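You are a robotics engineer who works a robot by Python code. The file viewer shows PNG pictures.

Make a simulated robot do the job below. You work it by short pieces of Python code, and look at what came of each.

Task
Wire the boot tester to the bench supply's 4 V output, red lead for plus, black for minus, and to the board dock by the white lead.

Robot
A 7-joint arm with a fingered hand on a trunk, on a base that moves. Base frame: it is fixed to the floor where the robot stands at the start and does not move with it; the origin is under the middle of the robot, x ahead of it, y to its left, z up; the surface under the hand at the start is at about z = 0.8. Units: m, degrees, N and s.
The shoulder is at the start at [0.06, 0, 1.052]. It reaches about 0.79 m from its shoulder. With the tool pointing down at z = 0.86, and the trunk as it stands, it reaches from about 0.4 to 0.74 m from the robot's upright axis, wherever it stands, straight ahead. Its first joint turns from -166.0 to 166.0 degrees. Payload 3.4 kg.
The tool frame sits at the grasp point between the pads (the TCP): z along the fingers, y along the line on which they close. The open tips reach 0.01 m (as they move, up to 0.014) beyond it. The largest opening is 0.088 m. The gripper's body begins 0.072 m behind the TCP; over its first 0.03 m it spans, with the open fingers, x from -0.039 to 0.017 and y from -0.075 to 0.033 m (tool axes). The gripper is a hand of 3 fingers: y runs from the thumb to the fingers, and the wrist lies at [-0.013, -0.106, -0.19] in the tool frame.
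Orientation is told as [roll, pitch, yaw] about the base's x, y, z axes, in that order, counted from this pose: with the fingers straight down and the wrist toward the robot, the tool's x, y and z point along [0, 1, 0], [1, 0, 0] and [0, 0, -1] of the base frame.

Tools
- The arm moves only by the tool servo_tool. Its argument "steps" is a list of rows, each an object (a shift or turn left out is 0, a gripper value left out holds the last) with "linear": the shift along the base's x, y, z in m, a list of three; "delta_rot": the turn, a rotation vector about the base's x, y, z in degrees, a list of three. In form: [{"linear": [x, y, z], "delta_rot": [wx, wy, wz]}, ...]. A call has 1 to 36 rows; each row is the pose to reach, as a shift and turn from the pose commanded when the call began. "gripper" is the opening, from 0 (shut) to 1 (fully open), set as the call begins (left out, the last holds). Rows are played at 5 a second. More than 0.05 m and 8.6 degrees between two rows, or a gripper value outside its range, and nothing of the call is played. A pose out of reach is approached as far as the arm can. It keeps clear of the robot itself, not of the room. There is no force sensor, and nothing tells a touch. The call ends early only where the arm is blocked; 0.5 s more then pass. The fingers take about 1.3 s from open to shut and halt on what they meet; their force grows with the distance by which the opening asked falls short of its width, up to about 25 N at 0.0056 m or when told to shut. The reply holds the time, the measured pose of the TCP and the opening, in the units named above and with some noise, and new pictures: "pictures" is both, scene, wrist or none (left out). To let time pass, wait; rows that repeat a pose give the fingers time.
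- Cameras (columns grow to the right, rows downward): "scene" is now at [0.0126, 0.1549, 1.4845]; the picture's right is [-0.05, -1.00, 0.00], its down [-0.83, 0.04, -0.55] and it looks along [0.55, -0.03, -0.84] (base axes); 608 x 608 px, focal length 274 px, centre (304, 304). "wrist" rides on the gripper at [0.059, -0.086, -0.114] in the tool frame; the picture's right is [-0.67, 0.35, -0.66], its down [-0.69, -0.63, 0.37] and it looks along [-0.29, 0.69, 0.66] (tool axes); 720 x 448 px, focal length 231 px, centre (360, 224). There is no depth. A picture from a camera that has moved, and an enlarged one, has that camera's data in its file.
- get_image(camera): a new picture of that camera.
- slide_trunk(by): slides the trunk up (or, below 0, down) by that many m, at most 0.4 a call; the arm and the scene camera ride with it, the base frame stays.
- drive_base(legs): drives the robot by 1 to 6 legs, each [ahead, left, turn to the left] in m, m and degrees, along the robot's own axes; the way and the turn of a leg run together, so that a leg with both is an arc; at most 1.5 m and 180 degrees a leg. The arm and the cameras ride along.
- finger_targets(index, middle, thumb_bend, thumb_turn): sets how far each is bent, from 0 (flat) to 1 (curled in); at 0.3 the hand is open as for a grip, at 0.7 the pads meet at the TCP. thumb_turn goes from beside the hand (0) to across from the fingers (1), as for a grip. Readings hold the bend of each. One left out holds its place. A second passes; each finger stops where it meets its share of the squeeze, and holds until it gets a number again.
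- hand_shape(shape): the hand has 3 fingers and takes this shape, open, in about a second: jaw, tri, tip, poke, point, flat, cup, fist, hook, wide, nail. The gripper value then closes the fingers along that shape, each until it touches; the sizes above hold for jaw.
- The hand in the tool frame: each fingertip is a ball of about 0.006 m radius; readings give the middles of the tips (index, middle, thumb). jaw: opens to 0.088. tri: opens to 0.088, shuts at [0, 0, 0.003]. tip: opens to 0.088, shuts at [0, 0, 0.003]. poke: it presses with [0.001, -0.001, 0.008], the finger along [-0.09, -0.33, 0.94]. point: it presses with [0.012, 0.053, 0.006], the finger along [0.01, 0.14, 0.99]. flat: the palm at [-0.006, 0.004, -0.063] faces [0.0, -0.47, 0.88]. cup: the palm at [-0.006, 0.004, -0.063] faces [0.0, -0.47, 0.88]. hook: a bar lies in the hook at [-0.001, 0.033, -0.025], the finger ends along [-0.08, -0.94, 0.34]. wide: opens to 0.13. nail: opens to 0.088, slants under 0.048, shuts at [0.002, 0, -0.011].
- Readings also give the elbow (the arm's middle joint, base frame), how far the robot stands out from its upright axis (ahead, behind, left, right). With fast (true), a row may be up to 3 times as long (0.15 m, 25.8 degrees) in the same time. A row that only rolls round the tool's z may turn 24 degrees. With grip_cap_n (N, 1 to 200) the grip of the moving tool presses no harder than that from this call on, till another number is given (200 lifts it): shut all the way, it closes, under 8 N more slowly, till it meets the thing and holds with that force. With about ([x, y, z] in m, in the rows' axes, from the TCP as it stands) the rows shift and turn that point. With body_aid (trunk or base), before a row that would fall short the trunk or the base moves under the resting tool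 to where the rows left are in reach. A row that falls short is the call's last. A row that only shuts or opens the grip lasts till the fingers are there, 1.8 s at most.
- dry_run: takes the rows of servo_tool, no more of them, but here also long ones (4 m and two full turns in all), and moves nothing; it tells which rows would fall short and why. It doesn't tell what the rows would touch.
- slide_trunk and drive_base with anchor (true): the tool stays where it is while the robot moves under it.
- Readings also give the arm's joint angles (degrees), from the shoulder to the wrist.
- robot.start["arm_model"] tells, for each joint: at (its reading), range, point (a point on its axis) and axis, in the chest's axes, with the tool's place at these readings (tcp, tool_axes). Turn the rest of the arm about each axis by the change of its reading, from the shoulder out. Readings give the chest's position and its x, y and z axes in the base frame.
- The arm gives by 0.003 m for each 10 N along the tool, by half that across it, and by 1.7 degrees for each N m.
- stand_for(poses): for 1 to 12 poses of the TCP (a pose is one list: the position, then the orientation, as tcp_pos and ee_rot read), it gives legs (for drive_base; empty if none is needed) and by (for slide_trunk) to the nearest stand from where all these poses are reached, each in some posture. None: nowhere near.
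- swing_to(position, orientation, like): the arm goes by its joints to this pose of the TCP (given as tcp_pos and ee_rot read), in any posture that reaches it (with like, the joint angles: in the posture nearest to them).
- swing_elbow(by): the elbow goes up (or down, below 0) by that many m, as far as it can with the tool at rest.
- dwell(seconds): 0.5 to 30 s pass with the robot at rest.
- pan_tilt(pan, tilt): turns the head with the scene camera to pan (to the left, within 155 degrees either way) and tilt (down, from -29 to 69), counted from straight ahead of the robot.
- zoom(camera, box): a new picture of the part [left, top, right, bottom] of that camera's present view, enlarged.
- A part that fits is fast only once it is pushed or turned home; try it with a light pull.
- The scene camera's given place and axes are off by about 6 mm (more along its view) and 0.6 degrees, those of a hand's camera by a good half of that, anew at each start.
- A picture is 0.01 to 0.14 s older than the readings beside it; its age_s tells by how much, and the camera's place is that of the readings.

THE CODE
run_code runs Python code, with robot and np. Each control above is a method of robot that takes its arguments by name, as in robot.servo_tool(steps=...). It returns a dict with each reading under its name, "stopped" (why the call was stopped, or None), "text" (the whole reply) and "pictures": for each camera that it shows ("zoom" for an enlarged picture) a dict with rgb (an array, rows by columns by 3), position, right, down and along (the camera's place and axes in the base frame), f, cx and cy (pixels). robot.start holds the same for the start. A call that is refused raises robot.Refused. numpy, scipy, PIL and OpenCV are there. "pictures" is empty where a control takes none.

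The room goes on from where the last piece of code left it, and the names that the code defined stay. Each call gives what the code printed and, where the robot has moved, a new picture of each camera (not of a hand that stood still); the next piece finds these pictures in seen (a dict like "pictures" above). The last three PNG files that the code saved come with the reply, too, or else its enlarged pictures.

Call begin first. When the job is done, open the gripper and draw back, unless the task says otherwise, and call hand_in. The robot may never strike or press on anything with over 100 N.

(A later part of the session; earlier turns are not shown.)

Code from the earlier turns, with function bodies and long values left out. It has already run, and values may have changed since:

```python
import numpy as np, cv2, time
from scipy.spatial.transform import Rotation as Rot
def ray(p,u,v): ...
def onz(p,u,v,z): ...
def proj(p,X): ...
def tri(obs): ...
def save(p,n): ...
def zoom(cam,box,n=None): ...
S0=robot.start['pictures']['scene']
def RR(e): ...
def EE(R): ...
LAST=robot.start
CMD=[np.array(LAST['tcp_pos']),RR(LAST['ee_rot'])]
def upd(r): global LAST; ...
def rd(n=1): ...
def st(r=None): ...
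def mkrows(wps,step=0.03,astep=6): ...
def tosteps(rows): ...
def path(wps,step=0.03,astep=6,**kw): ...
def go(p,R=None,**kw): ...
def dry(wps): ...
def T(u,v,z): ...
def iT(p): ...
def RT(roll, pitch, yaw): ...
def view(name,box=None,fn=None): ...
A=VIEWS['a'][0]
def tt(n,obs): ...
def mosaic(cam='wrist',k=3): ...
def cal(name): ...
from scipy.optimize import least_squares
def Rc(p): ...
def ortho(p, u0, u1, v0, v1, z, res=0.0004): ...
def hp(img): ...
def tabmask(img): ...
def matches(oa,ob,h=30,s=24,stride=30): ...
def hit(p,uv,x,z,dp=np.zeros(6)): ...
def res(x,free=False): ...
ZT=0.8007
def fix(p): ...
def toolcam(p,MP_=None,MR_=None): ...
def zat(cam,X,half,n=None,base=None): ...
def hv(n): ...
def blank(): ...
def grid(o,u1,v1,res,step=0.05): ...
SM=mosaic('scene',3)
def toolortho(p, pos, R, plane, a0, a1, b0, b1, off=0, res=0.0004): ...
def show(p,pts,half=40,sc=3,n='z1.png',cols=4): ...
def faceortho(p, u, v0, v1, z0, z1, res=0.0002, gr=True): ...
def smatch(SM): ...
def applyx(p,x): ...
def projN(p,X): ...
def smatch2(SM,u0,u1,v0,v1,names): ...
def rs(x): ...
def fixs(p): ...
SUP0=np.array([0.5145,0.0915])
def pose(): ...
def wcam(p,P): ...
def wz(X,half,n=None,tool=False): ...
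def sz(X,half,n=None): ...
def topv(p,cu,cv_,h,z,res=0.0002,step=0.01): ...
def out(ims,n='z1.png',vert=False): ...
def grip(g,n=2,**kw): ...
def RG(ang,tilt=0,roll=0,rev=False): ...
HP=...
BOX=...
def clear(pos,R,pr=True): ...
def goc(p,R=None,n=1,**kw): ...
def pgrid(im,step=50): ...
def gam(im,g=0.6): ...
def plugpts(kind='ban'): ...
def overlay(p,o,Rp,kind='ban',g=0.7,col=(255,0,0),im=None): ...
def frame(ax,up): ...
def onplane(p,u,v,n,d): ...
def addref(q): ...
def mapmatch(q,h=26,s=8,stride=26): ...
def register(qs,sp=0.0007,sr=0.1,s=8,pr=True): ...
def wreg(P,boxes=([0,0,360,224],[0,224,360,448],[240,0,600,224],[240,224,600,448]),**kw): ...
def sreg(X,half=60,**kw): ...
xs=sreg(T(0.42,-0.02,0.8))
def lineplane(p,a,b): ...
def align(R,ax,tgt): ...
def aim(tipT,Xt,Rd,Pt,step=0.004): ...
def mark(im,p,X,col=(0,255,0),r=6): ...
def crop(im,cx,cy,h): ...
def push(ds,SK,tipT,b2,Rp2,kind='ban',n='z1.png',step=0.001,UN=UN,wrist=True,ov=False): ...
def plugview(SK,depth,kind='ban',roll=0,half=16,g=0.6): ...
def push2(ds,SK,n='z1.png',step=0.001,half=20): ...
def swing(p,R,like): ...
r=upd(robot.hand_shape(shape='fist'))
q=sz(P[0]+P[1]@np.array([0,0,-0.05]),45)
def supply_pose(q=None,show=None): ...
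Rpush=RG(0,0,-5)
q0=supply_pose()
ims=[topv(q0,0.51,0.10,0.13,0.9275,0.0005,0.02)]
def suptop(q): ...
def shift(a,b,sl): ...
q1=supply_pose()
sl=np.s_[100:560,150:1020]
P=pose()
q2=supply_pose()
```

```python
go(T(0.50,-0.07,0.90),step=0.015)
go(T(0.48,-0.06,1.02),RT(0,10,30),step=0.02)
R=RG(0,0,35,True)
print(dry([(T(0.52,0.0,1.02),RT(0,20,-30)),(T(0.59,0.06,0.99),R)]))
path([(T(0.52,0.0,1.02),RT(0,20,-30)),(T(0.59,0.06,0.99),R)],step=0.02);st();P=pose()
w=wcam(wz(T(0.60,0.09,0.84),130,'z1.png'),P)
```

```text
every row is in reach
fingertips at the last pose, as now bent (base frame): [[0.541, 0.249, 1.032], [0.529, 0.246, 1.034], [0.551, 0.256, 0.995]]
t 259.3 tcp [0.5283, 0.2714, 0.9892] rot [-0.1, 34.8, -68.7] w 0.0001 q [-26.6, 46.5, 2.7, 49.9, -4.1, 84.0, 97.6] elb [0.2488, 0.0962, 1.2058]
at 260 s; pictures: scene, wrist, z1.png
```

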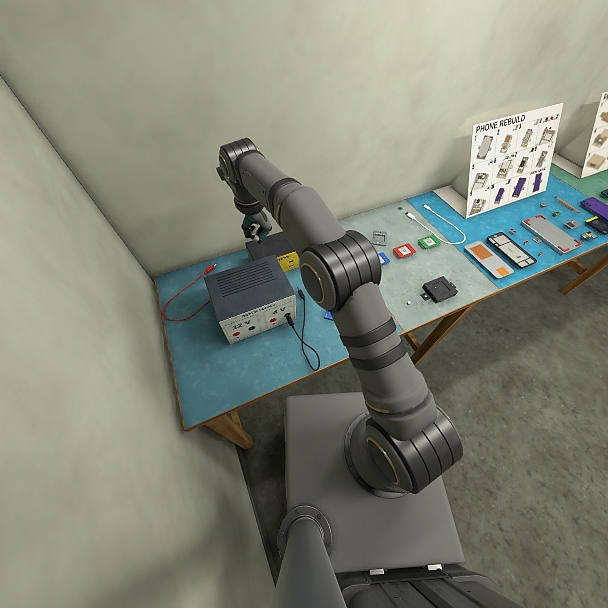

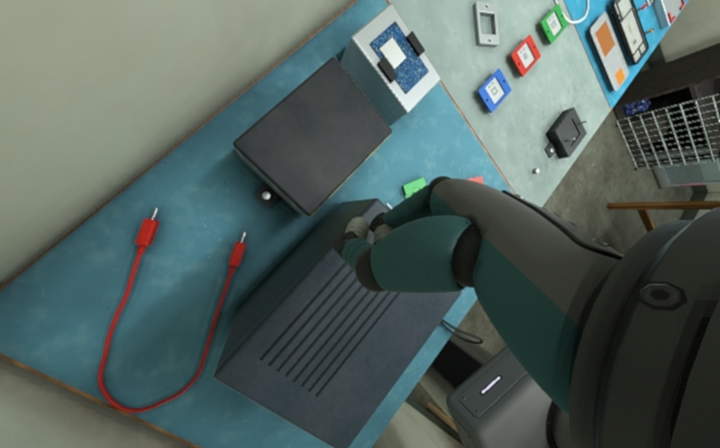

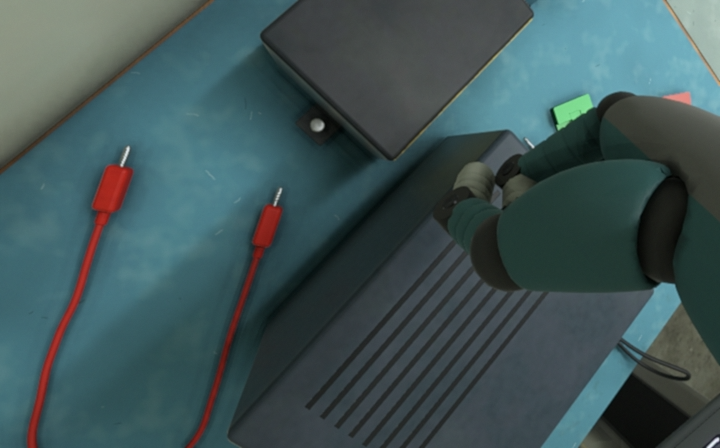

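```python
P2=wreg(P);MB=wcam(mosaic(),P2)
path([(T(0.52,0.0,1.02),RT(0,20,-30)),(T(0.48,-0.06,1.02),RT(0,10,30)),(T(0.53,-0.07,0.95),Rpush)],step=0.025)
go(T(0.562,-0.055,0.86),Rpush,step=0.015)
go(T(0.562,-0.050,0.817),step=0.01);P=pose();st()
q0=supply_pose()
for v in [-0.036,-0.031,-0.027,-0.024,-0.021]:
    go(T(0.562,v,0.817),step=0.002);P=pose();e=iT(P[0]-CMD[0])
    print(v,'err',e,iT(np.degrees(Rot.from_matrix(P[1]@CMD[1].T).as_rotvec())),shift(suptop(q0),suptop(supply_pose()),np.s_[100:560,150:900]))
    if abs(e[1])>0.0105: break
go(T(0.562,-0.045,0.817),step=0.004)
out([topv(supply_pose(),0.51,0.10,0.13,0.9275,0.0005,0.02)])
```

```text
register n 210 dp mm [-0.79 -1.8   0.07] dr [ 0.016  0.116 -0.086] res mm 0.105
t 270.8 tcp [0.5418, 0.1566, 0.8153] rot [0.1, -4.8, 110.9] w 0.0001 q [6.2, 69.6, 24.1, 52.4, 18.2, 73.4, -113.1] elb [0.3146, -0.0117, 1.1129]
-0.036 err [-0.0001 -0.0001 -0.0005] [-0.0564  0.0463 -0.2011] (0.995, 'du', np.float32(-0.01), 'dv', np.float32(-0.083), 'rot', np.float32(0.005))
-0.031 err [-0.     -0.0034 -0.0001] [ 1.0818 -0.0464 -0.3847] (0.997, 'du', np.float32(0.008), 'dv', np.float32(-0.21), 'rot', np.float32(0.006))
-0.027 err [ 0.0006 -0.0063 -0.0002] [ 1.6316 -0.1707 -0.4619] (0.996, 'du', np.float32(-0.006), 'dv', np.float32(-0.162), 'rot', np.float32(-0.007))
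-0.024 err [-0.0001 -0.0075 -0.0019] [ 1.9056  0.0905 -0.7891] (0.993, 'du', np.float32(-0.62), 'dv', np.float32(1.689), 'rot', np.float32(-0.482))
-0.021 err [ 0.0013 -0.0092 -0.0009] [ 2.027   0.3006 -0.8586] (0.993, 'du', np.float32(-1.363), 'dv', np.float32(4.2), 'rot', np.float32(-1.028))
at 280 s; pictures: scene, wrist, z1.png
```

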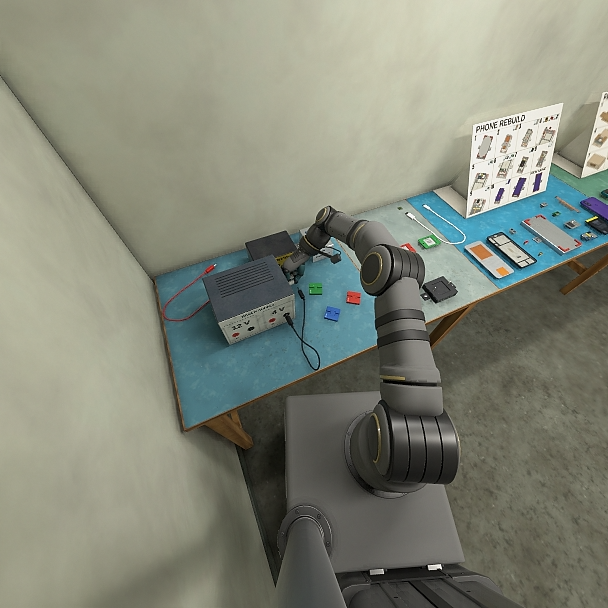

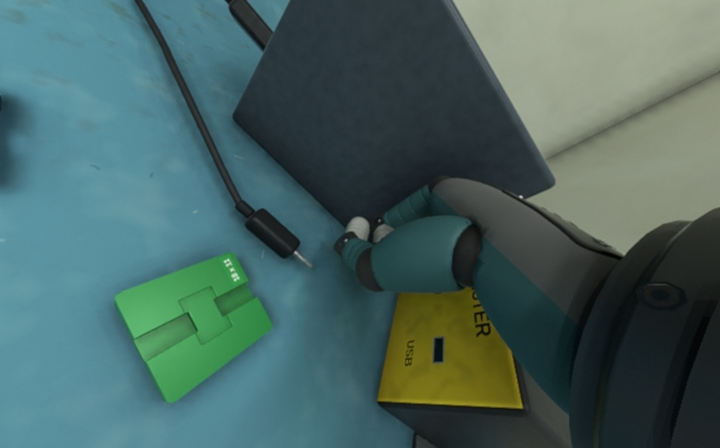

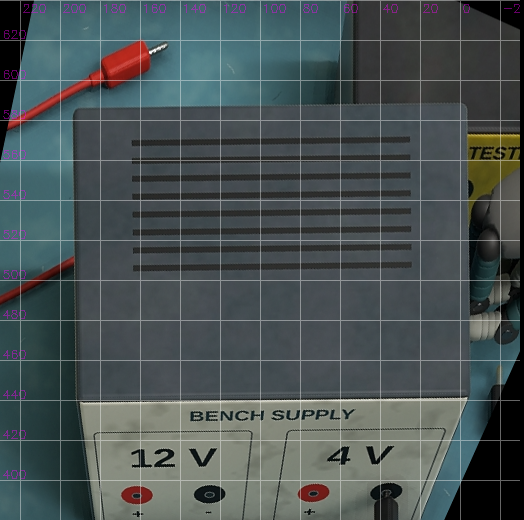

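```python
def suportho(q,du,dv,th,res=0.0003):
    a=np.arange(0.066,-0.066,-res);b=np.arange(0.102,-0.07,-res);A_,B_=np.meshgrid(a,b,indexing='ij');c,s=np.cos(np.radians(th)),np.sin(np.radians(th))
    U=SUP0[0]+du+c*A_-s*B_;V=SUP0[1]+dv+s*A_+c*B_;X=T(U,V,np.full_like(U,0.9275)).reshape(3,-1).T
    uv=(projN(q,X)-0.5).astype(np.float32).reshape(*U.shape,2)
    return cv2.GaussianBlur(cv2.remap(q['rgb'],uv[...,0],uv[...,1],cv2.INTER_LINEAR).astype(np.float32).mean(2),(0,0),1.5)
SUPT=suportho(q2,0,0,0);SUPT=(SUPT-SUPT.mean())/SUPT.std()
SP=np.array([0,0.003,1.0])
def suptrack(guess):
    global SP
    q=supply_pose()
    def f(x):
        o=suportho(q,x[0]/1000,x[1]/1000,x[2]);return ((o-o.mean())/o.std()-SUPT)[::2,::2].ravel()
    best=None
    for dv in (-3,0,3):
      for du in (-4,0,4):
        z=least_squares(f,[guess[0]*1000+du,guess[1]*1000+dv,guess[2]],diff_step=None,x_scale=1,jac=lambda x:np.array([(f(x+e*0.15)-f(x-e*0.15))/0.3 for e in np.eye(3)]).T,max_nfev=15)
        if best is None or z.cost<best.cost: best=z
    SP=np.array([best.x[0]/1000,best.x[1]/1000,best.x[2]]);print('supply',SP,'dist',round(np.hypot(*SP[:2]),4),'rms',round(np.sqrt(2*best.cost/len(best.fun)),2));return q
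suptrack(SP)
go(T(0.562,-0.032,0.817),step=0.004)
for v in [-0.012,-0.002,0.008]:
    go(T(0.562,v,0.817),step=0.002);P=pose();e=iT(P[0]-CMD[0]);print(v,'err',e)
    q=suptrack(SP+[0,0.007,2.3])
    if abs(e[1])>0.012: break
go(CMD[0]+T(0,-0.012,0),step=0.004)
out([topv(supply_pose(),0.51,0.12,0.14,0.9275,0.0005,0.02)])
```

```text
supply [0.0002 0.003  1.0381] dist 0.003 rms 0.07
-0.012 err [ 0.0013 -0.0086 -0.0012]
supply [0.0004 0.0095 3.104 ] dist 0.0095 rms 0.1
-0.002 err [ 0.001  -0.0077 -0.0001]
supply [-0.0017  0.0185  5.1009] dist 0.0186 rms 0.13
0.008 err [ 0.0017 -0.0077 -0.0002]
supply [-0.0036  0.0264  6.9646] dist 0.0266 rms 0.15
at 290 s; pictures: scene, wrist, z1.png
```

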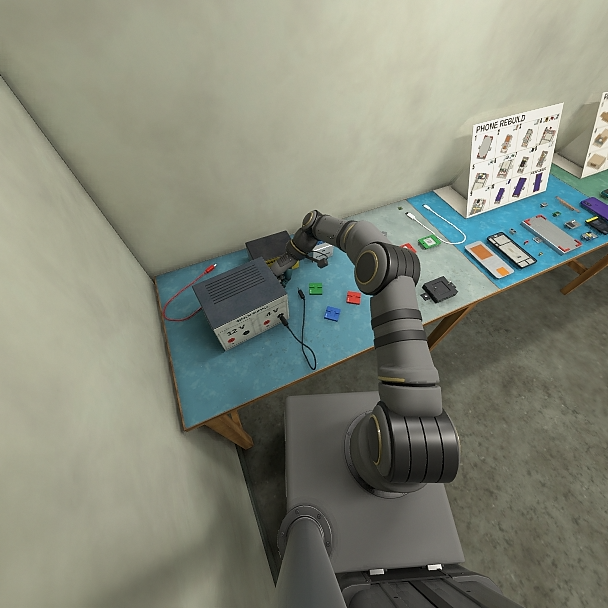

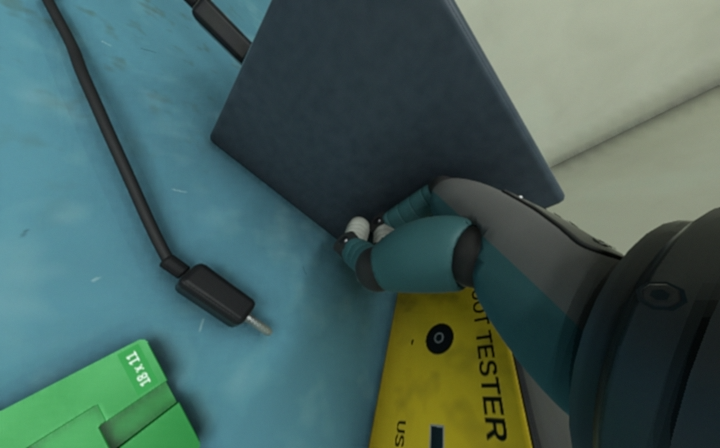

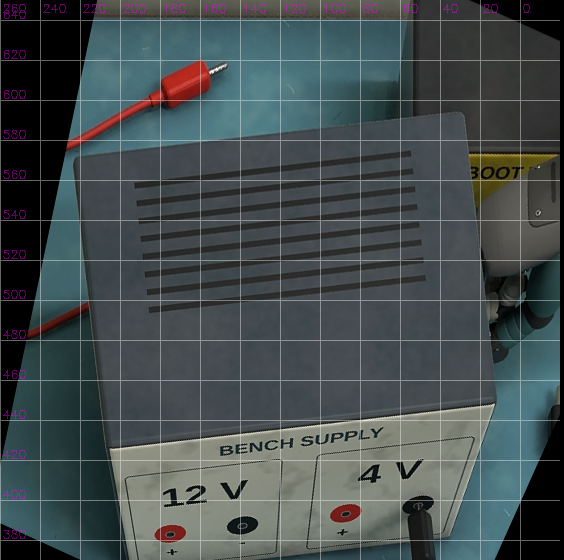

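```python
for v in [0.019,0.027]:
    go(T(0.561,v,0.817),step=0.002);P=pose();e=iT(P[0]-CMD[0]);print(v,'err',e)
    q=suptrack(SP+[-0.002,0.008,1.8])
    if abs(e[1])>0.012 or np.hypot(*SP[:2])>0.038: break
go(CMD[0]+T(0,-0.02,0),step=0.004)
go(T(0.55,-0.01,0.90),step=0.015)
go(T(0.50,-0.06,0.98),RT(0,10,70),step=0.02)
r=upd(robot.hand_shape(shape='jaw'));grip(0.25,6)
q=suptrack(SP)
out([topv(applyx(sz(T(0.52,0.12,0.85),70),xs),0.52,0.12,0.2,0.9275,0.0005,0.02)])
```

```text
0.019 err [ 0.0034 -0.0068 -0.0017]
supply [-0.003   0.0272  9.5977] dist 0.0274 rms 0.63
0.027 err [ 0.0024 -0.0089 -0.0016]
supply [-0.0038  0.0288 10.4015] dist 0.029 rms 0.66
supply [-0.0037  0.0282 10.4014] dist 0.0284 rms 0.68
at 304 s; pictures: scene, wrist, z1.png
```

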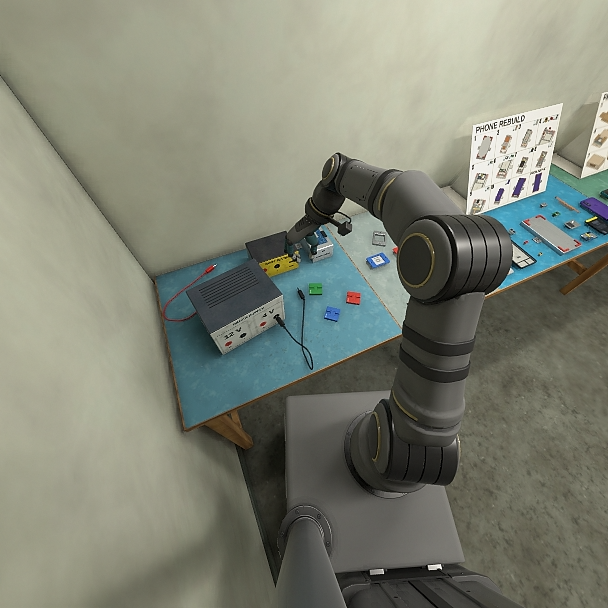

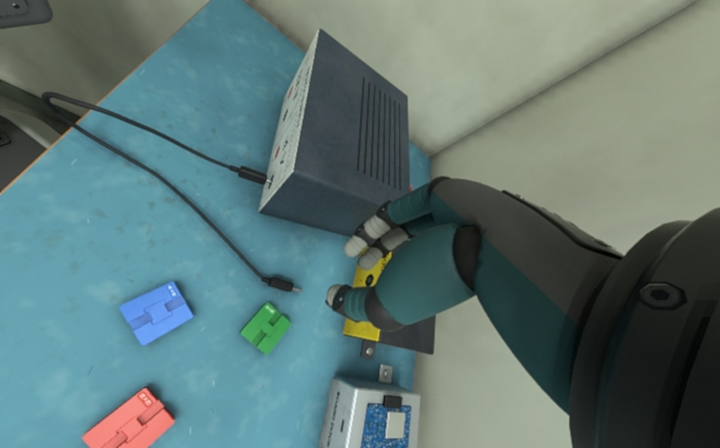

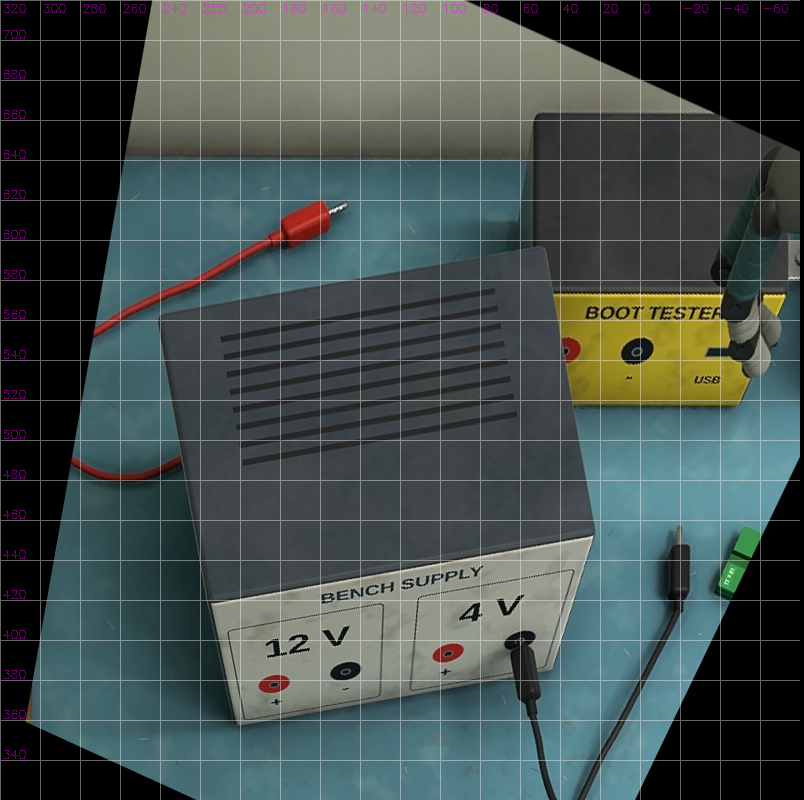

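```python
SP=np.array([-0.0058,0.040,10.3]);suptrack(SP)
def boxdist(q,b):
    if b=='supply':
        c,s=np.cos(np.radians(SP[2])),np.sin(np.radians(SP[2]));d=q[:2]-SUP0-SP[:2];q=np.array([SUP0[0]+c*d[0]+s*d[1],SUP0[1]-s*d[0]+c*d[1],q[2]])
    x=BOX[b];lo,hi=np.array(x[0::2]),np.array(x[1::2]);return np.linalg.norm(np.maximum(0,np.maximum(lo-q,q-hi)))
def clear(pos,R,pr=True):
    o={}
    for b in BOX:
        best=min((round(float(boxdist(iT(pos+R@np.array(c)),b)-r_),3),n) for n,(c,r_) in HP.items())
        if best[0]<0.05:o[b]=best
    w=pos+R@np.array([-0.013,-0.106,-0.19]);sh=np.array(LAST['chest position'])+Rot.from_euler('z',LAST['robot x, y, heading'][2],degrees=True).apply([0.0605,0,0])
    o['reach']=round(float(np.linalg.norm(w-sh)),3)
    if pr: print(o)
    return o
ps=applyx(sz(T(0.72,0.17,0.8),22),xs)
out([topv(MB,0.68,0.17,0.11,ZT+0.006,0.0003,0.02),topv(ps,0.727,0.172,0.045,ZT+0.006,0.00015)])
```

```text
supply [-0.0046  0.0336 10.4086] dist 0.0339 rms 0.74
at 304 s; pictures: z1.png
```

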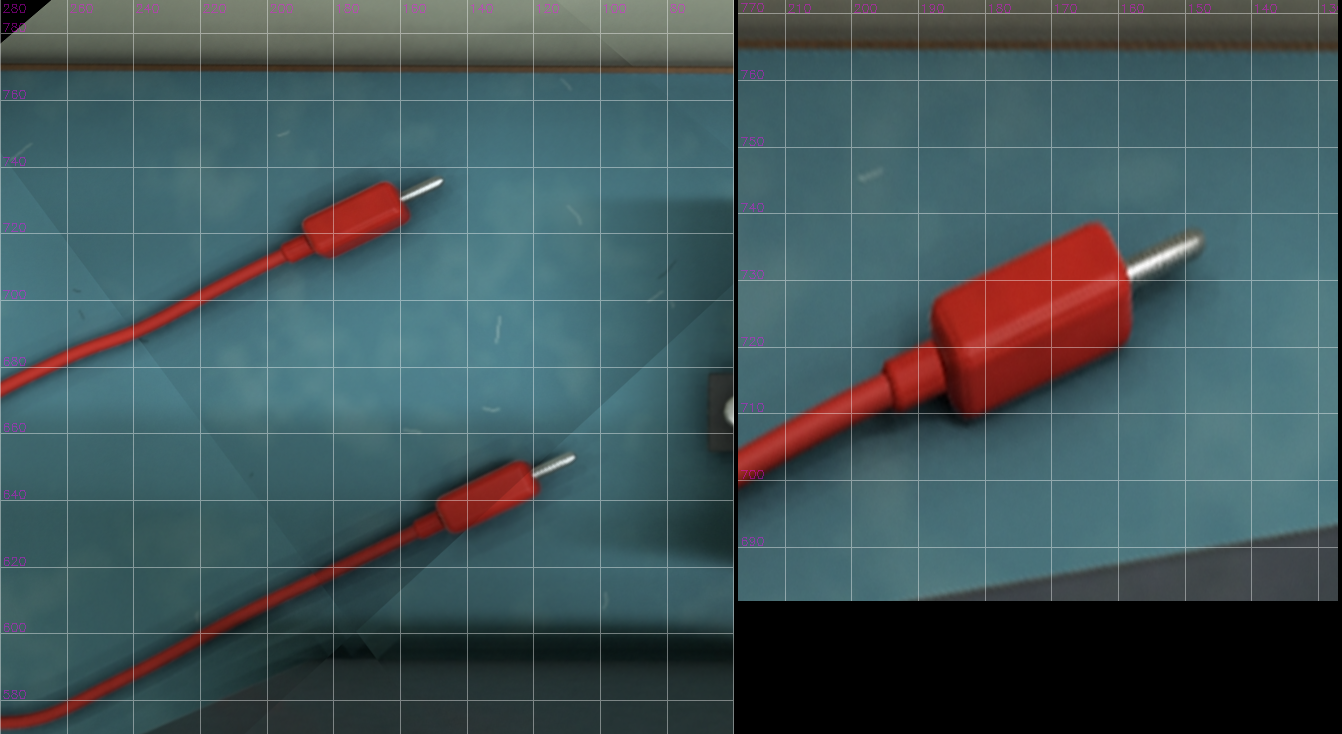

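```python
SP=np.array([-0.0058,0.040,10.3])
n1,d1=lineplane(fix(A),(129,2),(130.5,90));n2,d2=lineplane(fixs(S0),(1,73),(150,273.5))
for z in (0.82,1.1):
    xy=np.linalg.solve([n1[:2],n2[:2]],[d1-n1[2]*z,d2-n2[2]*z]);print(iT([*xy,z]))
for nm,X in (('r1',T(0.7243,0.1737,0.8112)),('r2',T(0.6413,0.1338,0.8112))):
    for tilt in (-10,0,10):
        for roll in ((-20,-10,0) if nm=='r1' else (0,10,20,30)):
            print(nm,tilt,roll,end=' ');clear(X,RG(-64.6,tilt,roll))
```

```text
[0.7681 0.3462 0.82  ]
[0.7672 0.3488 1.1   ]
r1 -10 -20 {'supply': (-0.034, 'wr'), 'tester': (0.013, 'lk'), 'bwall': (0.006, 'pip2'), 'reach': 0.556}
r1 -10 -10 {'supply': (-0.001, 'wr'), 'tester': (0.03, 'fl'), 'bwall': (0.0, 'pip2'), 'reach': 0.577}
r1 -10 0 {'supply': (0.024, 'cam'), 'tester': (0.042, 'fl'), 'bwall': (-0.004, 'pip2'), 'reach': 0.604}
r1 0 -20 {'supply': (-0.03, 'wr'), 'tester': (0.033, 'lk'), 'bwall': (0.008, 'pip2'), 'reach': 0.545}
r1 0 -10 {'supply': (-0.002, 'cam'), 'tester': (0.048, 'fl'), 'bwall': (0.003, 'pip2'), 'reach': 0.567}
r1 0 0 {'supply': (0.017, 'cam'), 'bwall': (-0.002, 'pip2'), 'reach': 0.596}
r1 10 -20 {'supply': (-0.03, 'wr'), 'bwall': (0.011, 'pip2'), 'reach': 0.539}
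r1 10 -10 {'supply': (-0.005, 'cam'), 'bwall': (0.005, 'pip2'), 'reach': 0.561}
r1 10 0 {'supply': (0.012, 'cam'), 'bwall': (-0.0, 'pip2'), 'reach': 0.59}
r2 -10 0 {'supply': (-0.026, 'fl'), 'tester': (0.014, 'fl'), 'reach': 0.516}
r2 -10 10 {'supply': (-0.005, 'fl'), 'tester': (0.025, 'fl'), 'reach': 0.547}
r2 -10 20 {'supply': (0.013, 'cam'), 'tester': (0.033, 'fl'), 'reach': 0.58}
r2 -10 30 {'supply': (0.029, 'cam'), 'tester': (0.04, 'fl'), 'reach': 0.616}
r2 0 0 {'supply': (-0.031, 'fl'), 'tester': (0.03, 'fl'), 'reach': 0.506}
r2 0 10 {'supply': (-0.009, 'fl'), 'tester': (0.04, 'fl'), 'reach': 0.539}
r2 0 20 {'supply': (0.004, 'cam'), 'reach': 0.574}
r2 0 30 {'supply': (0.016, 'cam'), 'reach': 0.611}
r2 10 0 {'supply': (-0.036, 'fl'), 'tester': (0.047, 'fl'), 'reach': 0.499}
r2 10 10 {'supply': (-0.019, 'cam'), 'reach': 0.532}
r2 10 20 {'supply': (-0.008, 'cam'), 'reach': 0.567}
r2 10 30 {'supply': (0.001, 'cam'), 'reach': 0.605}
at 304 s; pictures: none, as the robot has not moved
```

```python
grip(0.2,6);P=pose();P2=wreg(P);print(LAST['fingertips'])
qs=applyx(sz(P2[0]+P2[1]@np.array([0,0.01,-0.03]),18),xs);qw=wcam(wz([0.005,0.02,-0.025],60,tool=True),P2)
out([pgrid(gam(qs['rgb'],0.7)),pgrid(gam(qw['rgb'],0.7))])
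```

```text
register n 150 dp mm [-0.67 -0.19 -0.27] dr [-0.049 -0.047  0.008] res mm 0.075
[[0.0046, 0.015, 0.0025], [-0.0091, 0.0153, 0.0039], [-0.0001, -0.0151, 0.0024]]
at 306 s; pictures: scene, wrist, z1.png
```

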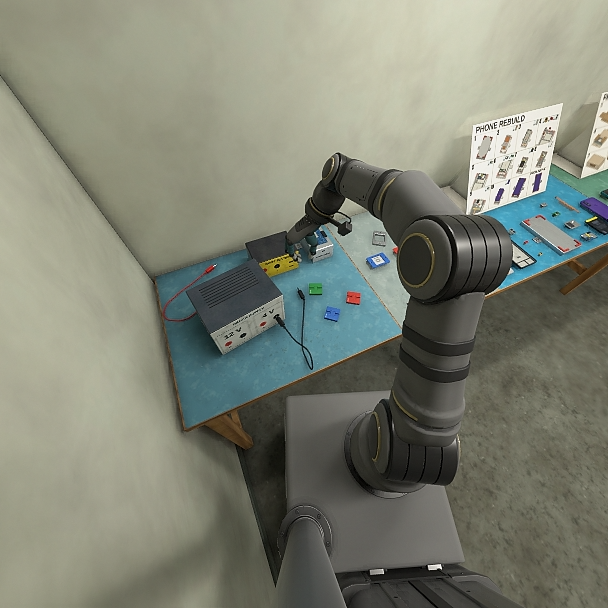

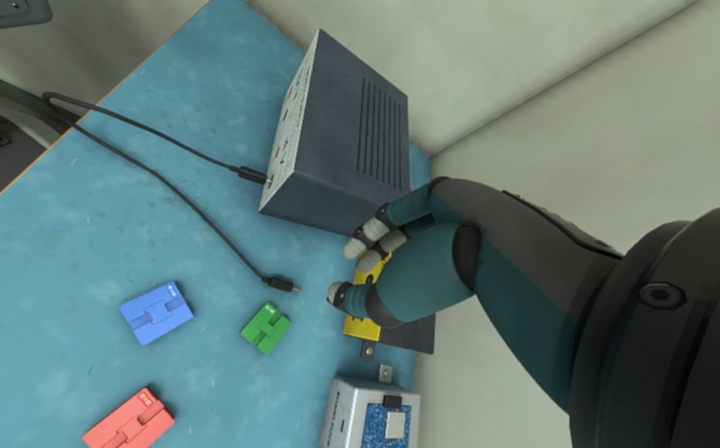

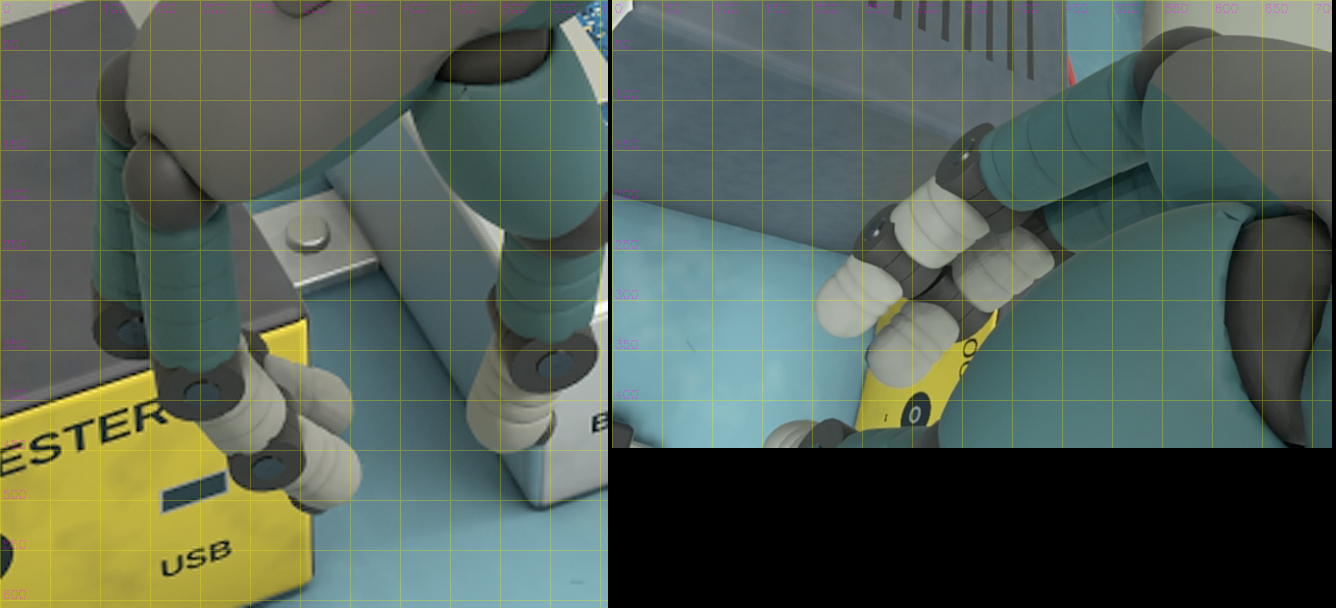

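```python
for n,a,b in (('pip',(201,394),(350,158)),('dip',(267,467),(264,231)),('tip',(325,478),(238,303))):
    X,e=tri([(qs,*a),(qw,*b)]);print(n,P2[1].T@(X-P2[0]),e)
```

```text
pip [ 0.0132  0.0273 -0.0272] [0.0, 0.0]
dip [ 0.0118  0.021  -0.0076] [0.0001, 0.0001]
tip [0.0054 0.0138 0.0033] [0.0007, 0.0007]
at 306 s; pictures: none, as the robot has not moved
```

```python
HP.update({'pip1':([0.007,0.0275,-0.027],0.0075),'pip2':([-0.011,0.0275,-0.027],0.0075),'dip1':([0.006,0.021,-0.0076],0.007),'dip2':([-0.010,0.021,-0.0076],0.007),'mcp1':([0.011,0.027,-0.06],0.0085),'mcp2':([-0.014,0.027,-0.06],0.0085)})
BOX['bwall'][0]=0.767
def drive(legs,**kw):
    b0=np.array(LAST['robot x, y, heading']);r=upd(robot.drive_base(legs=legs,**kw));b1=np.array(r['robot x, y, heading']);print('base',b0,'->',b1,iT([*b1[:2],0]))
    P=pose();CMD[0],CMD[1]=P[0].copy(),P[1].copy();return r
drive([[0.03,0,0]])
Xr=T(0.7243,0.1737,0.8112);Rr=RG(-64.6,6,-3);clear(Xr,Rr)
print(dry([(T(0.60,0.08,1.02),Rr),(T(0.70,0.165,0.95),Rr),(Xr,Rr)]))
xs=sreg(T(0.42,-0.08,0.8))
```

```text
base [ 0.0014  0.001  -0.1   ] -> [ 0.0313 -0.0019 -0.3   ] [ 0.0285 -0.0131  0.    ]
{'supply': (0.008, 'cam'), 'bwall': (0.008, 'pip2'), 'reach': 0.56}
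every row is in reach
fingertips at the last pose, as now bent (base frame): [[0.619, 0.438, 0.809], [0.629, 0.428, 0.809], [0.602, 0.413, 0.809]]
register n 240 dp mm [-0.08  0.13 -0.11] dr [ 0.011  0.012 -0.001] res mm 0.035
 scene shift mm [-0.05 -0.06  0.  ]
at 307 s; pictures: scene, wrist, 649_zoom.png
```

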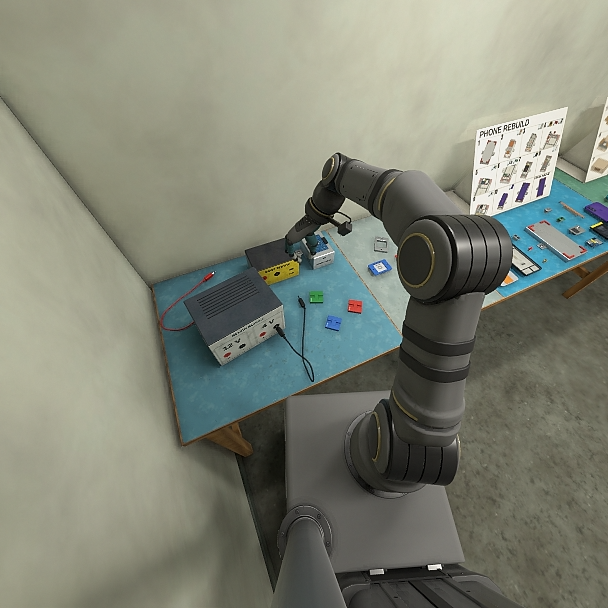

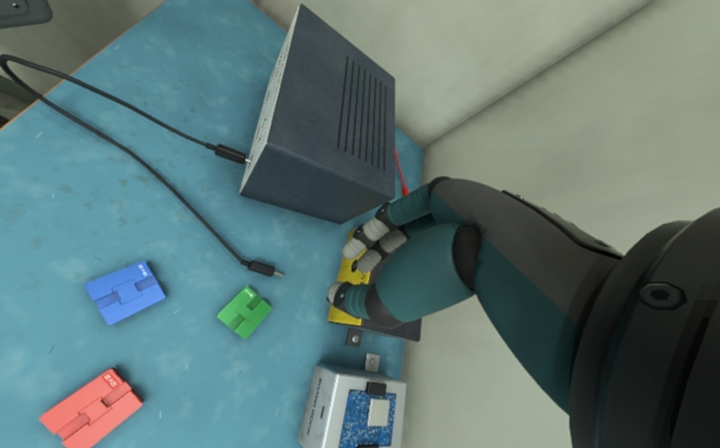

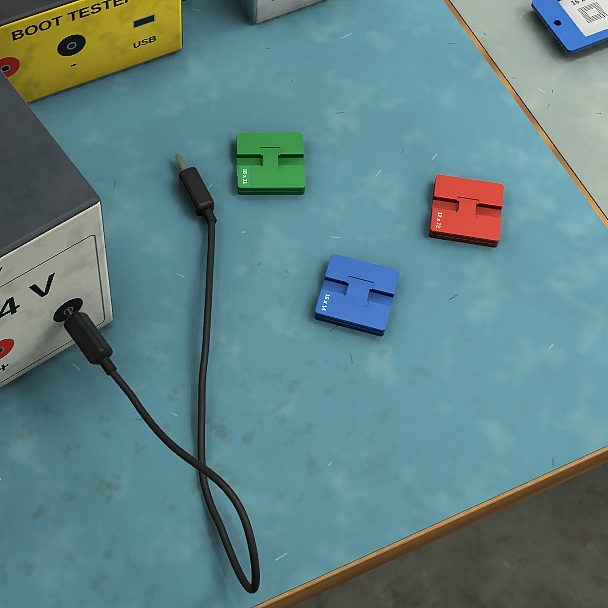

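```python
def dirv(a): return T(np.cos(np.radians(a)),np.sin(np.radians(a)),0)
Xr=T(0.7243,0.1737,0.8110)-dirv(-64.6)*0.0035
path([(T(0.56,0.0,1.02),RT(0,5,50)),(T(0.66,0.13,1.0),Rr),(Xr+T(-0.008,-0.003,0.10),Rr)],step=0.02);st()
go(Xr+T(-0.003,-0.001,0.04),step=0.01);st();P=pose();print(iT(P[0]-CMD[0]))
pw=wcam(wz(T(0.7243,0.1737,0.806),40),P)
out([gam(pw['rgb'],0.8),topv(pw,0.727,0.172,0.04,ZT+0.006,0.00015)])
```

```text
t 311.9 tcp [0.6022, 0.4219, 0.9123] rot [-5.9, -2.8, 46.8] w 0.0169 q [-37.8, 58.7, 1.7, 48.9, -1.1, 32.1, -9.8] elb [0.2803, 0.1468, 1.1585]
t 313.7 tcp [0.6075, 0.426, 0.8518] rot [-5.9, -2.8, 46.8] w 0.0169 q [-37.8, 66.6, 1.8, 46.0, -1.3, 27.1, -9.8] elb [0.2885, 0.1554, 1.1244]
[ 0.0005 -0.0001  0.0011]
at 314 s; pictures: scene, wrist, z1.png
```

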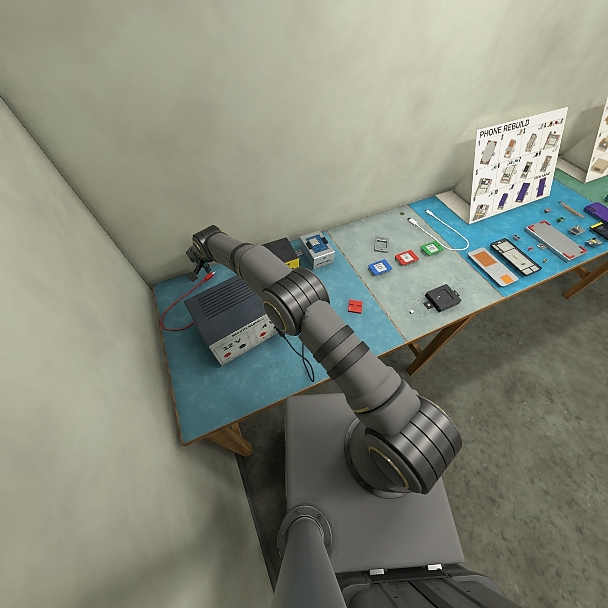

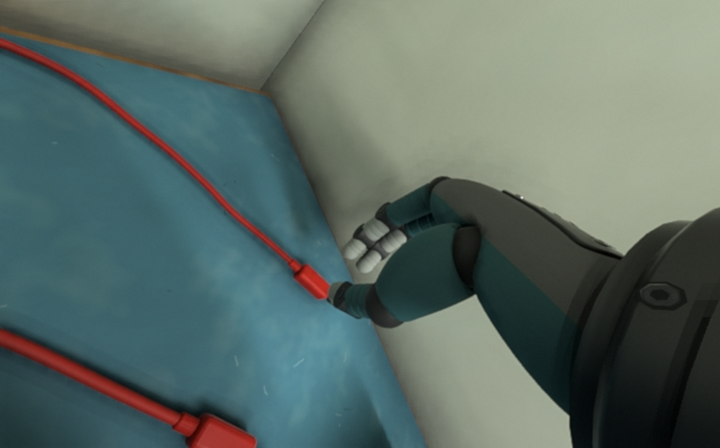

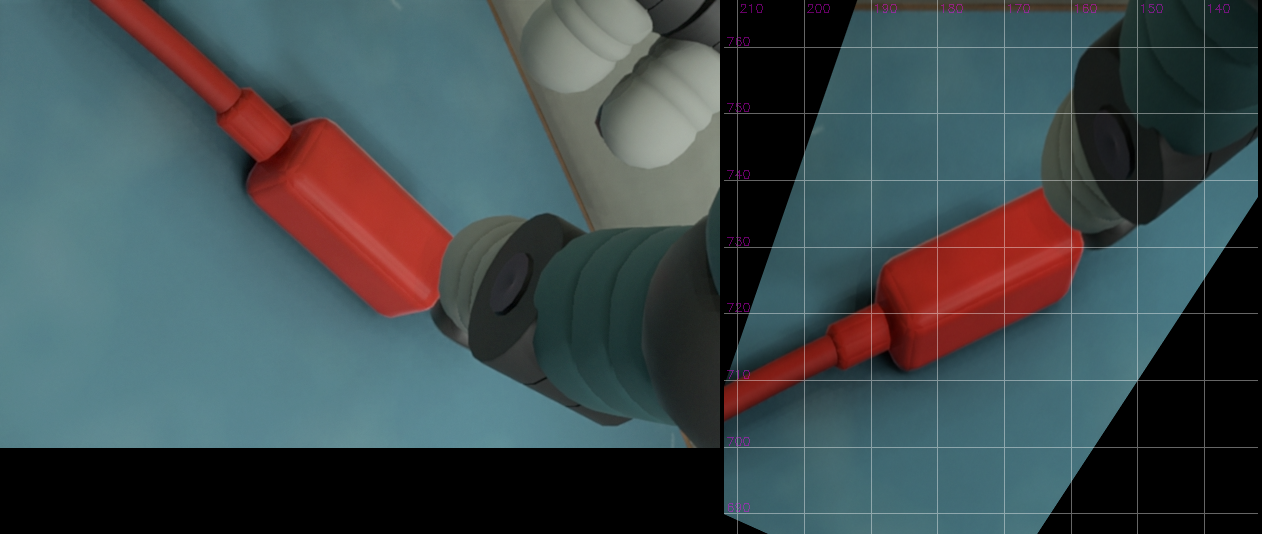

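```python
Xr=Xr+T(0.0004,0,0)
go(Xr+[0,0,0.012],step=0.006);P=pose();print(iT(P[0]-CMD[0]))
go(Xr+[0,0,-0.0005],step=0.003);P=pose();Pgr=P;print(iT(P[0]-CMD[0]),LAST['fingertips']);st()
a=wz([0,0,0.003],40,tool=True)
grip(0.0,8,grip_cap_n=12);print(LAST['gripper_width'],LAST['bend'],LAST['fingertips'])
go(Xr+T(-0.004,-0.002,0.03),step=0.005);P=pose();print(LAST['gripper_width'])
b=wz([0,0,0.003],40,tool=True)
out([gam(a['rgb'],0.8),gam(b['rgb'],0.8)])
```

```text
[0.0004 0.0003 0.0006]
[-0.0008 -0.0008  0.0006] [[0.0046, 0.015, 0.0025], [-0.0091, 0.0153, 0.0039], [-0.0001, -0.0151, 0.0024]]
t 318.0 tcp [0.6089, 0.4264, 0.8117] rot [-5.9, -2.8, 46.8] w 0.0169 q [-37.8, 73.2, 1.9, 41.6, -1.4, 25.0, -9.9] elb [0.2926, 0.1588, 1.0954]
0.0079 [0.67, 0.67, 0.66, 1.0] [[0.0047, 0.009, 0.0026], [-0.0099, 0.009, 0.0032], [0.0, -0.0098, 0.0018]]
0.0
at 323 s; pictures: scene, wrist, z1.png
```

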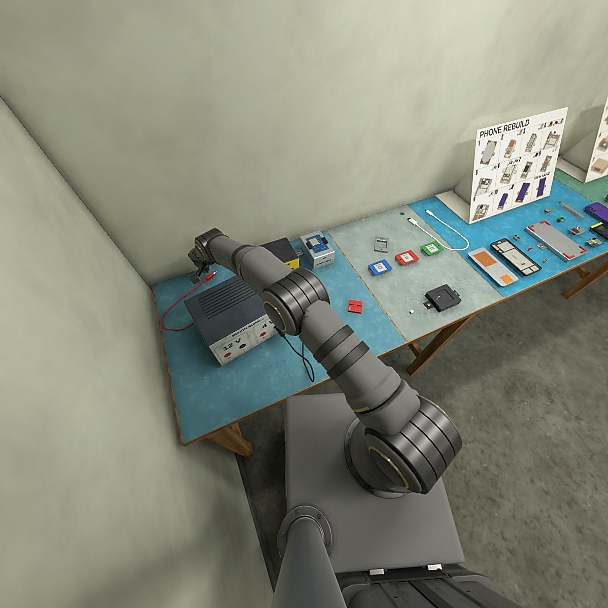

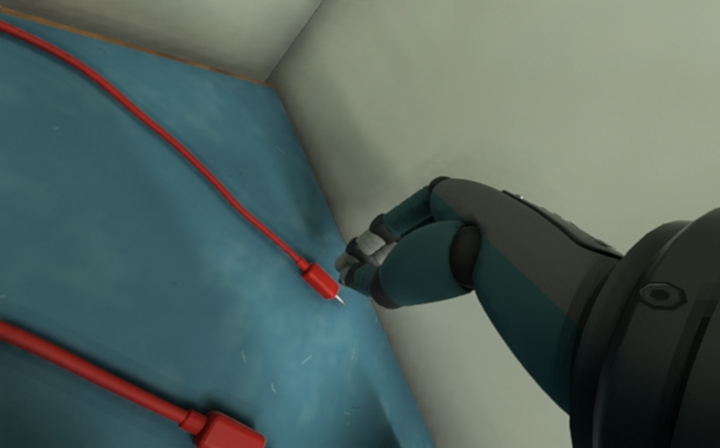

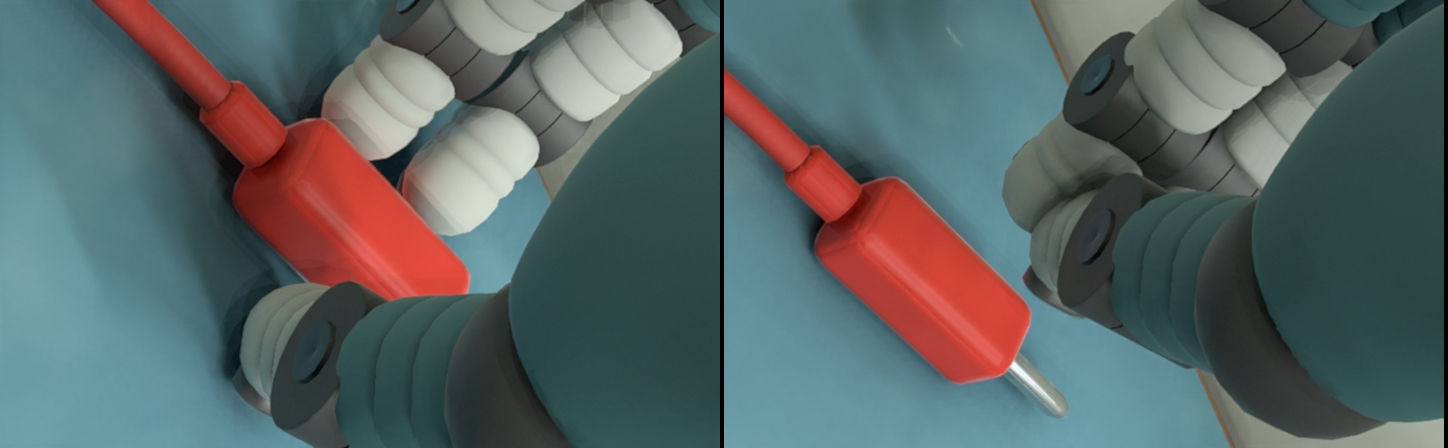

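```python
print(LAST['bend'],LAST['fingertips'])
grip(0.22,10);print(LAST['bend'],LAST['fingertips'])
tabmask0=tabmask
def tabmask(img):
    f=img.astype(np.float32); r,g,b=f[...,0],f[...,1],f[...,2]
    m1=(b>62)&(g>55)&(b-r>0.22*b)&(b-g<0.25*b)&(b-g>0.04*b)
    m2=(g>150)&(g-r>3)&(g-r<35)&(g-b>0)&(g-b<30)
    return cv2.morphologyEx((m1|m2).astype(np.uint8),cv2.MORPH_CLOSE,np.ones((5,5),np.uint8))
addref(MB)
P=pose();P2=wreg(P,boxes=([0,0,360,224],[0,224,360,448],[120,120,400,294]));print(iT(P2[0]-CMD[0]))
pw=wcam(wz(T(0.7243,0.1737,0.806),40),P2)
out([topv(pw,0.727,0.172,0.04,ZT+0.006,0.00015),gam(wz([0,0,0.003],40,tool=True)['rgb'],0.8)])
```

```text
[0.71, 0.71, 0.71, 1.0] [[0.0048, 0.0022, 0.0028], [-0.0096, 0.0003, 0.0019], [-0.0014, -0.0024, 0.0004]]
[0.61, 0.62, 0.61, 1.0] [[0.0045, 0.016, 0.0028], [-0.0088, 0.015, 0.0026], [-0.0009, -0.0158, 0.0018]]
register n 21 dp mm [ 0.19 -1.83  0.69] dr [-0.009  0.012  0.   ] res mm 0.153
[-0.0004 -0.0022  0.002 ]
at 326 s; pictures: scene, wrist, z1.png
```

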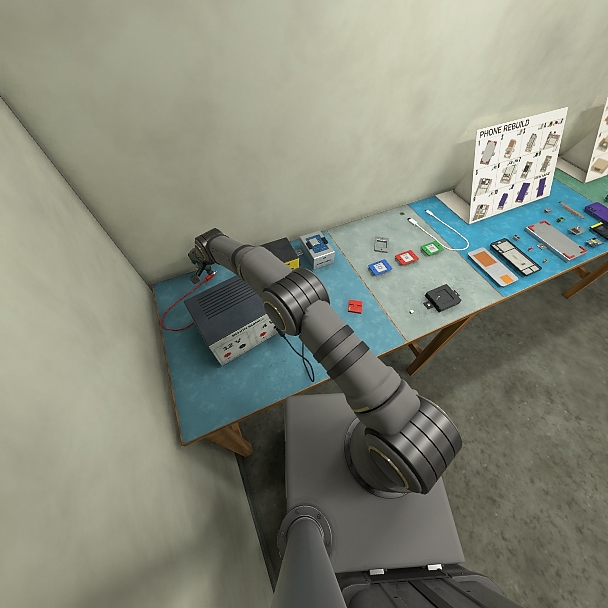

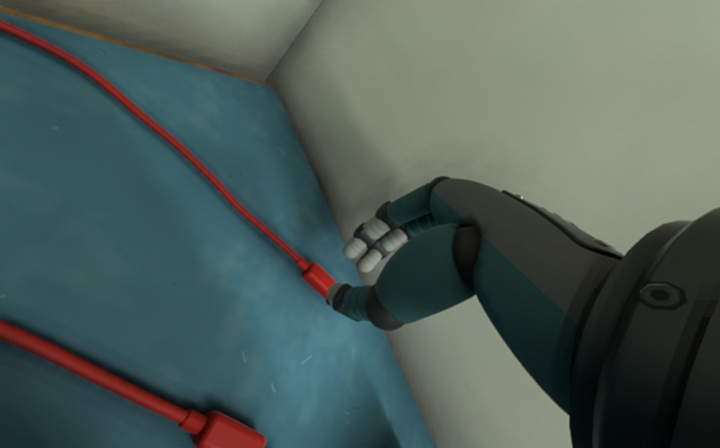

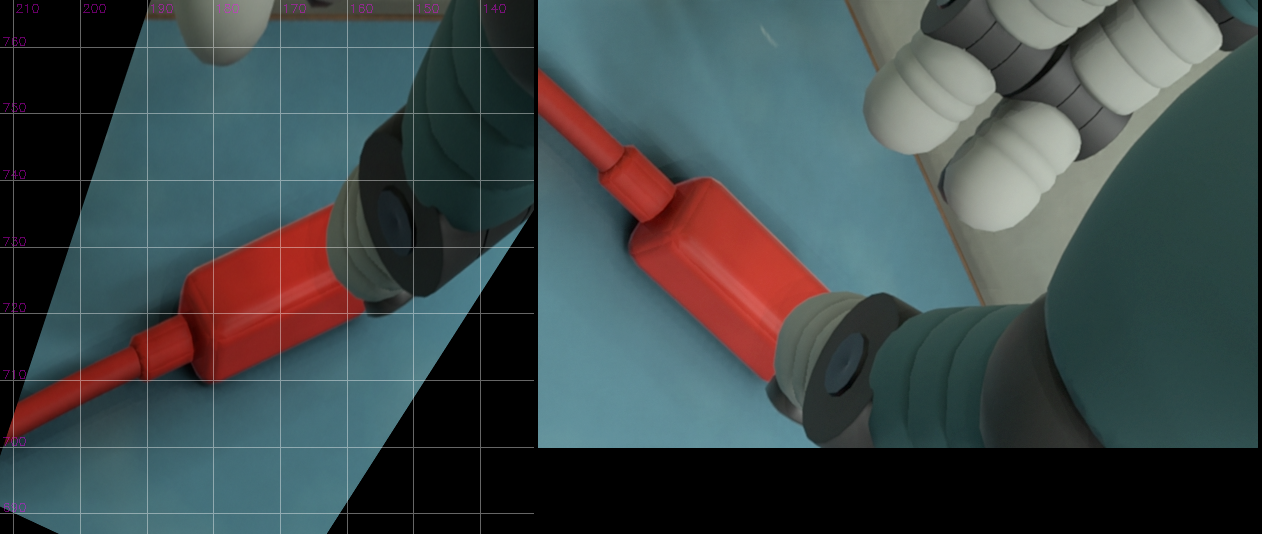

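```python
Xr=T(0.7236,0.1750,0.8110)
go(Xr+[0,0,0.008],step=0.006)
for dz in (0,-0.0015,-0.003):
    go(Xr+[0,0,dz],step=0.002);P=pose();print(dz,iT(P[0]-CMD[0]),LAST['fingertips'])
a=wz([0,0,0.003],30,tool=True)
grip(0.0,8,grip_cap_n=10);P=pose();print(iT(P[0]-CMD[0]),LAST['gripper_width'],LAST['bend'],LAST['fingertips'])
b=wz([0,0,0.003],30,tool=True)
go(Xr+T(0,0,0.005),step=0.002);P=pose();print(LAST['gripper_width'],LAST['fingertips'])
c=wz([0,0,0.003],30,tool=True)
out([gam(x['rgb'],0.8)[:,100:600] for x in (a,b,c)])
```

```text
0 [ 0.0006 -0.001   0.0012] [[0.0045, 0.016, 0.0028], [-0.0088, 0.015, 0.0026], [-0.0009, -0.0158, 0.0018]]
-0.0015 [ 0.0006 -0.001   0.002 ] [[0.0045, 0.016, 0.0028], [-0.0088, 0.015, 0.0026], [-0.0009, -0.0158, 0.0018]]
-0.003 [ 0.0003 -0.0011  0.0036] [[0.0045, 0.016, 0.0028], [-0.0088, 0.015, 0.0026], [-0.0005, -0.0164, 0.0026]]
[-0.0016 -0.0014  0.0025] 0.0055 [0.69, 0.68, 0.67, 1.0] [[0.0049, 0.0074, 0.0033], [-0.0093, 0.0076, 0.0024], [-0.0011, -0.0123, 0.003]]
0.0055 [[0.0049, 0.0074, 0.0033], [-0.0093, 0.0076, 0.0024], [-0.0011, -0.0123, 0.003]]
at 336 s; pictures: scene, wrist, z1.png
```

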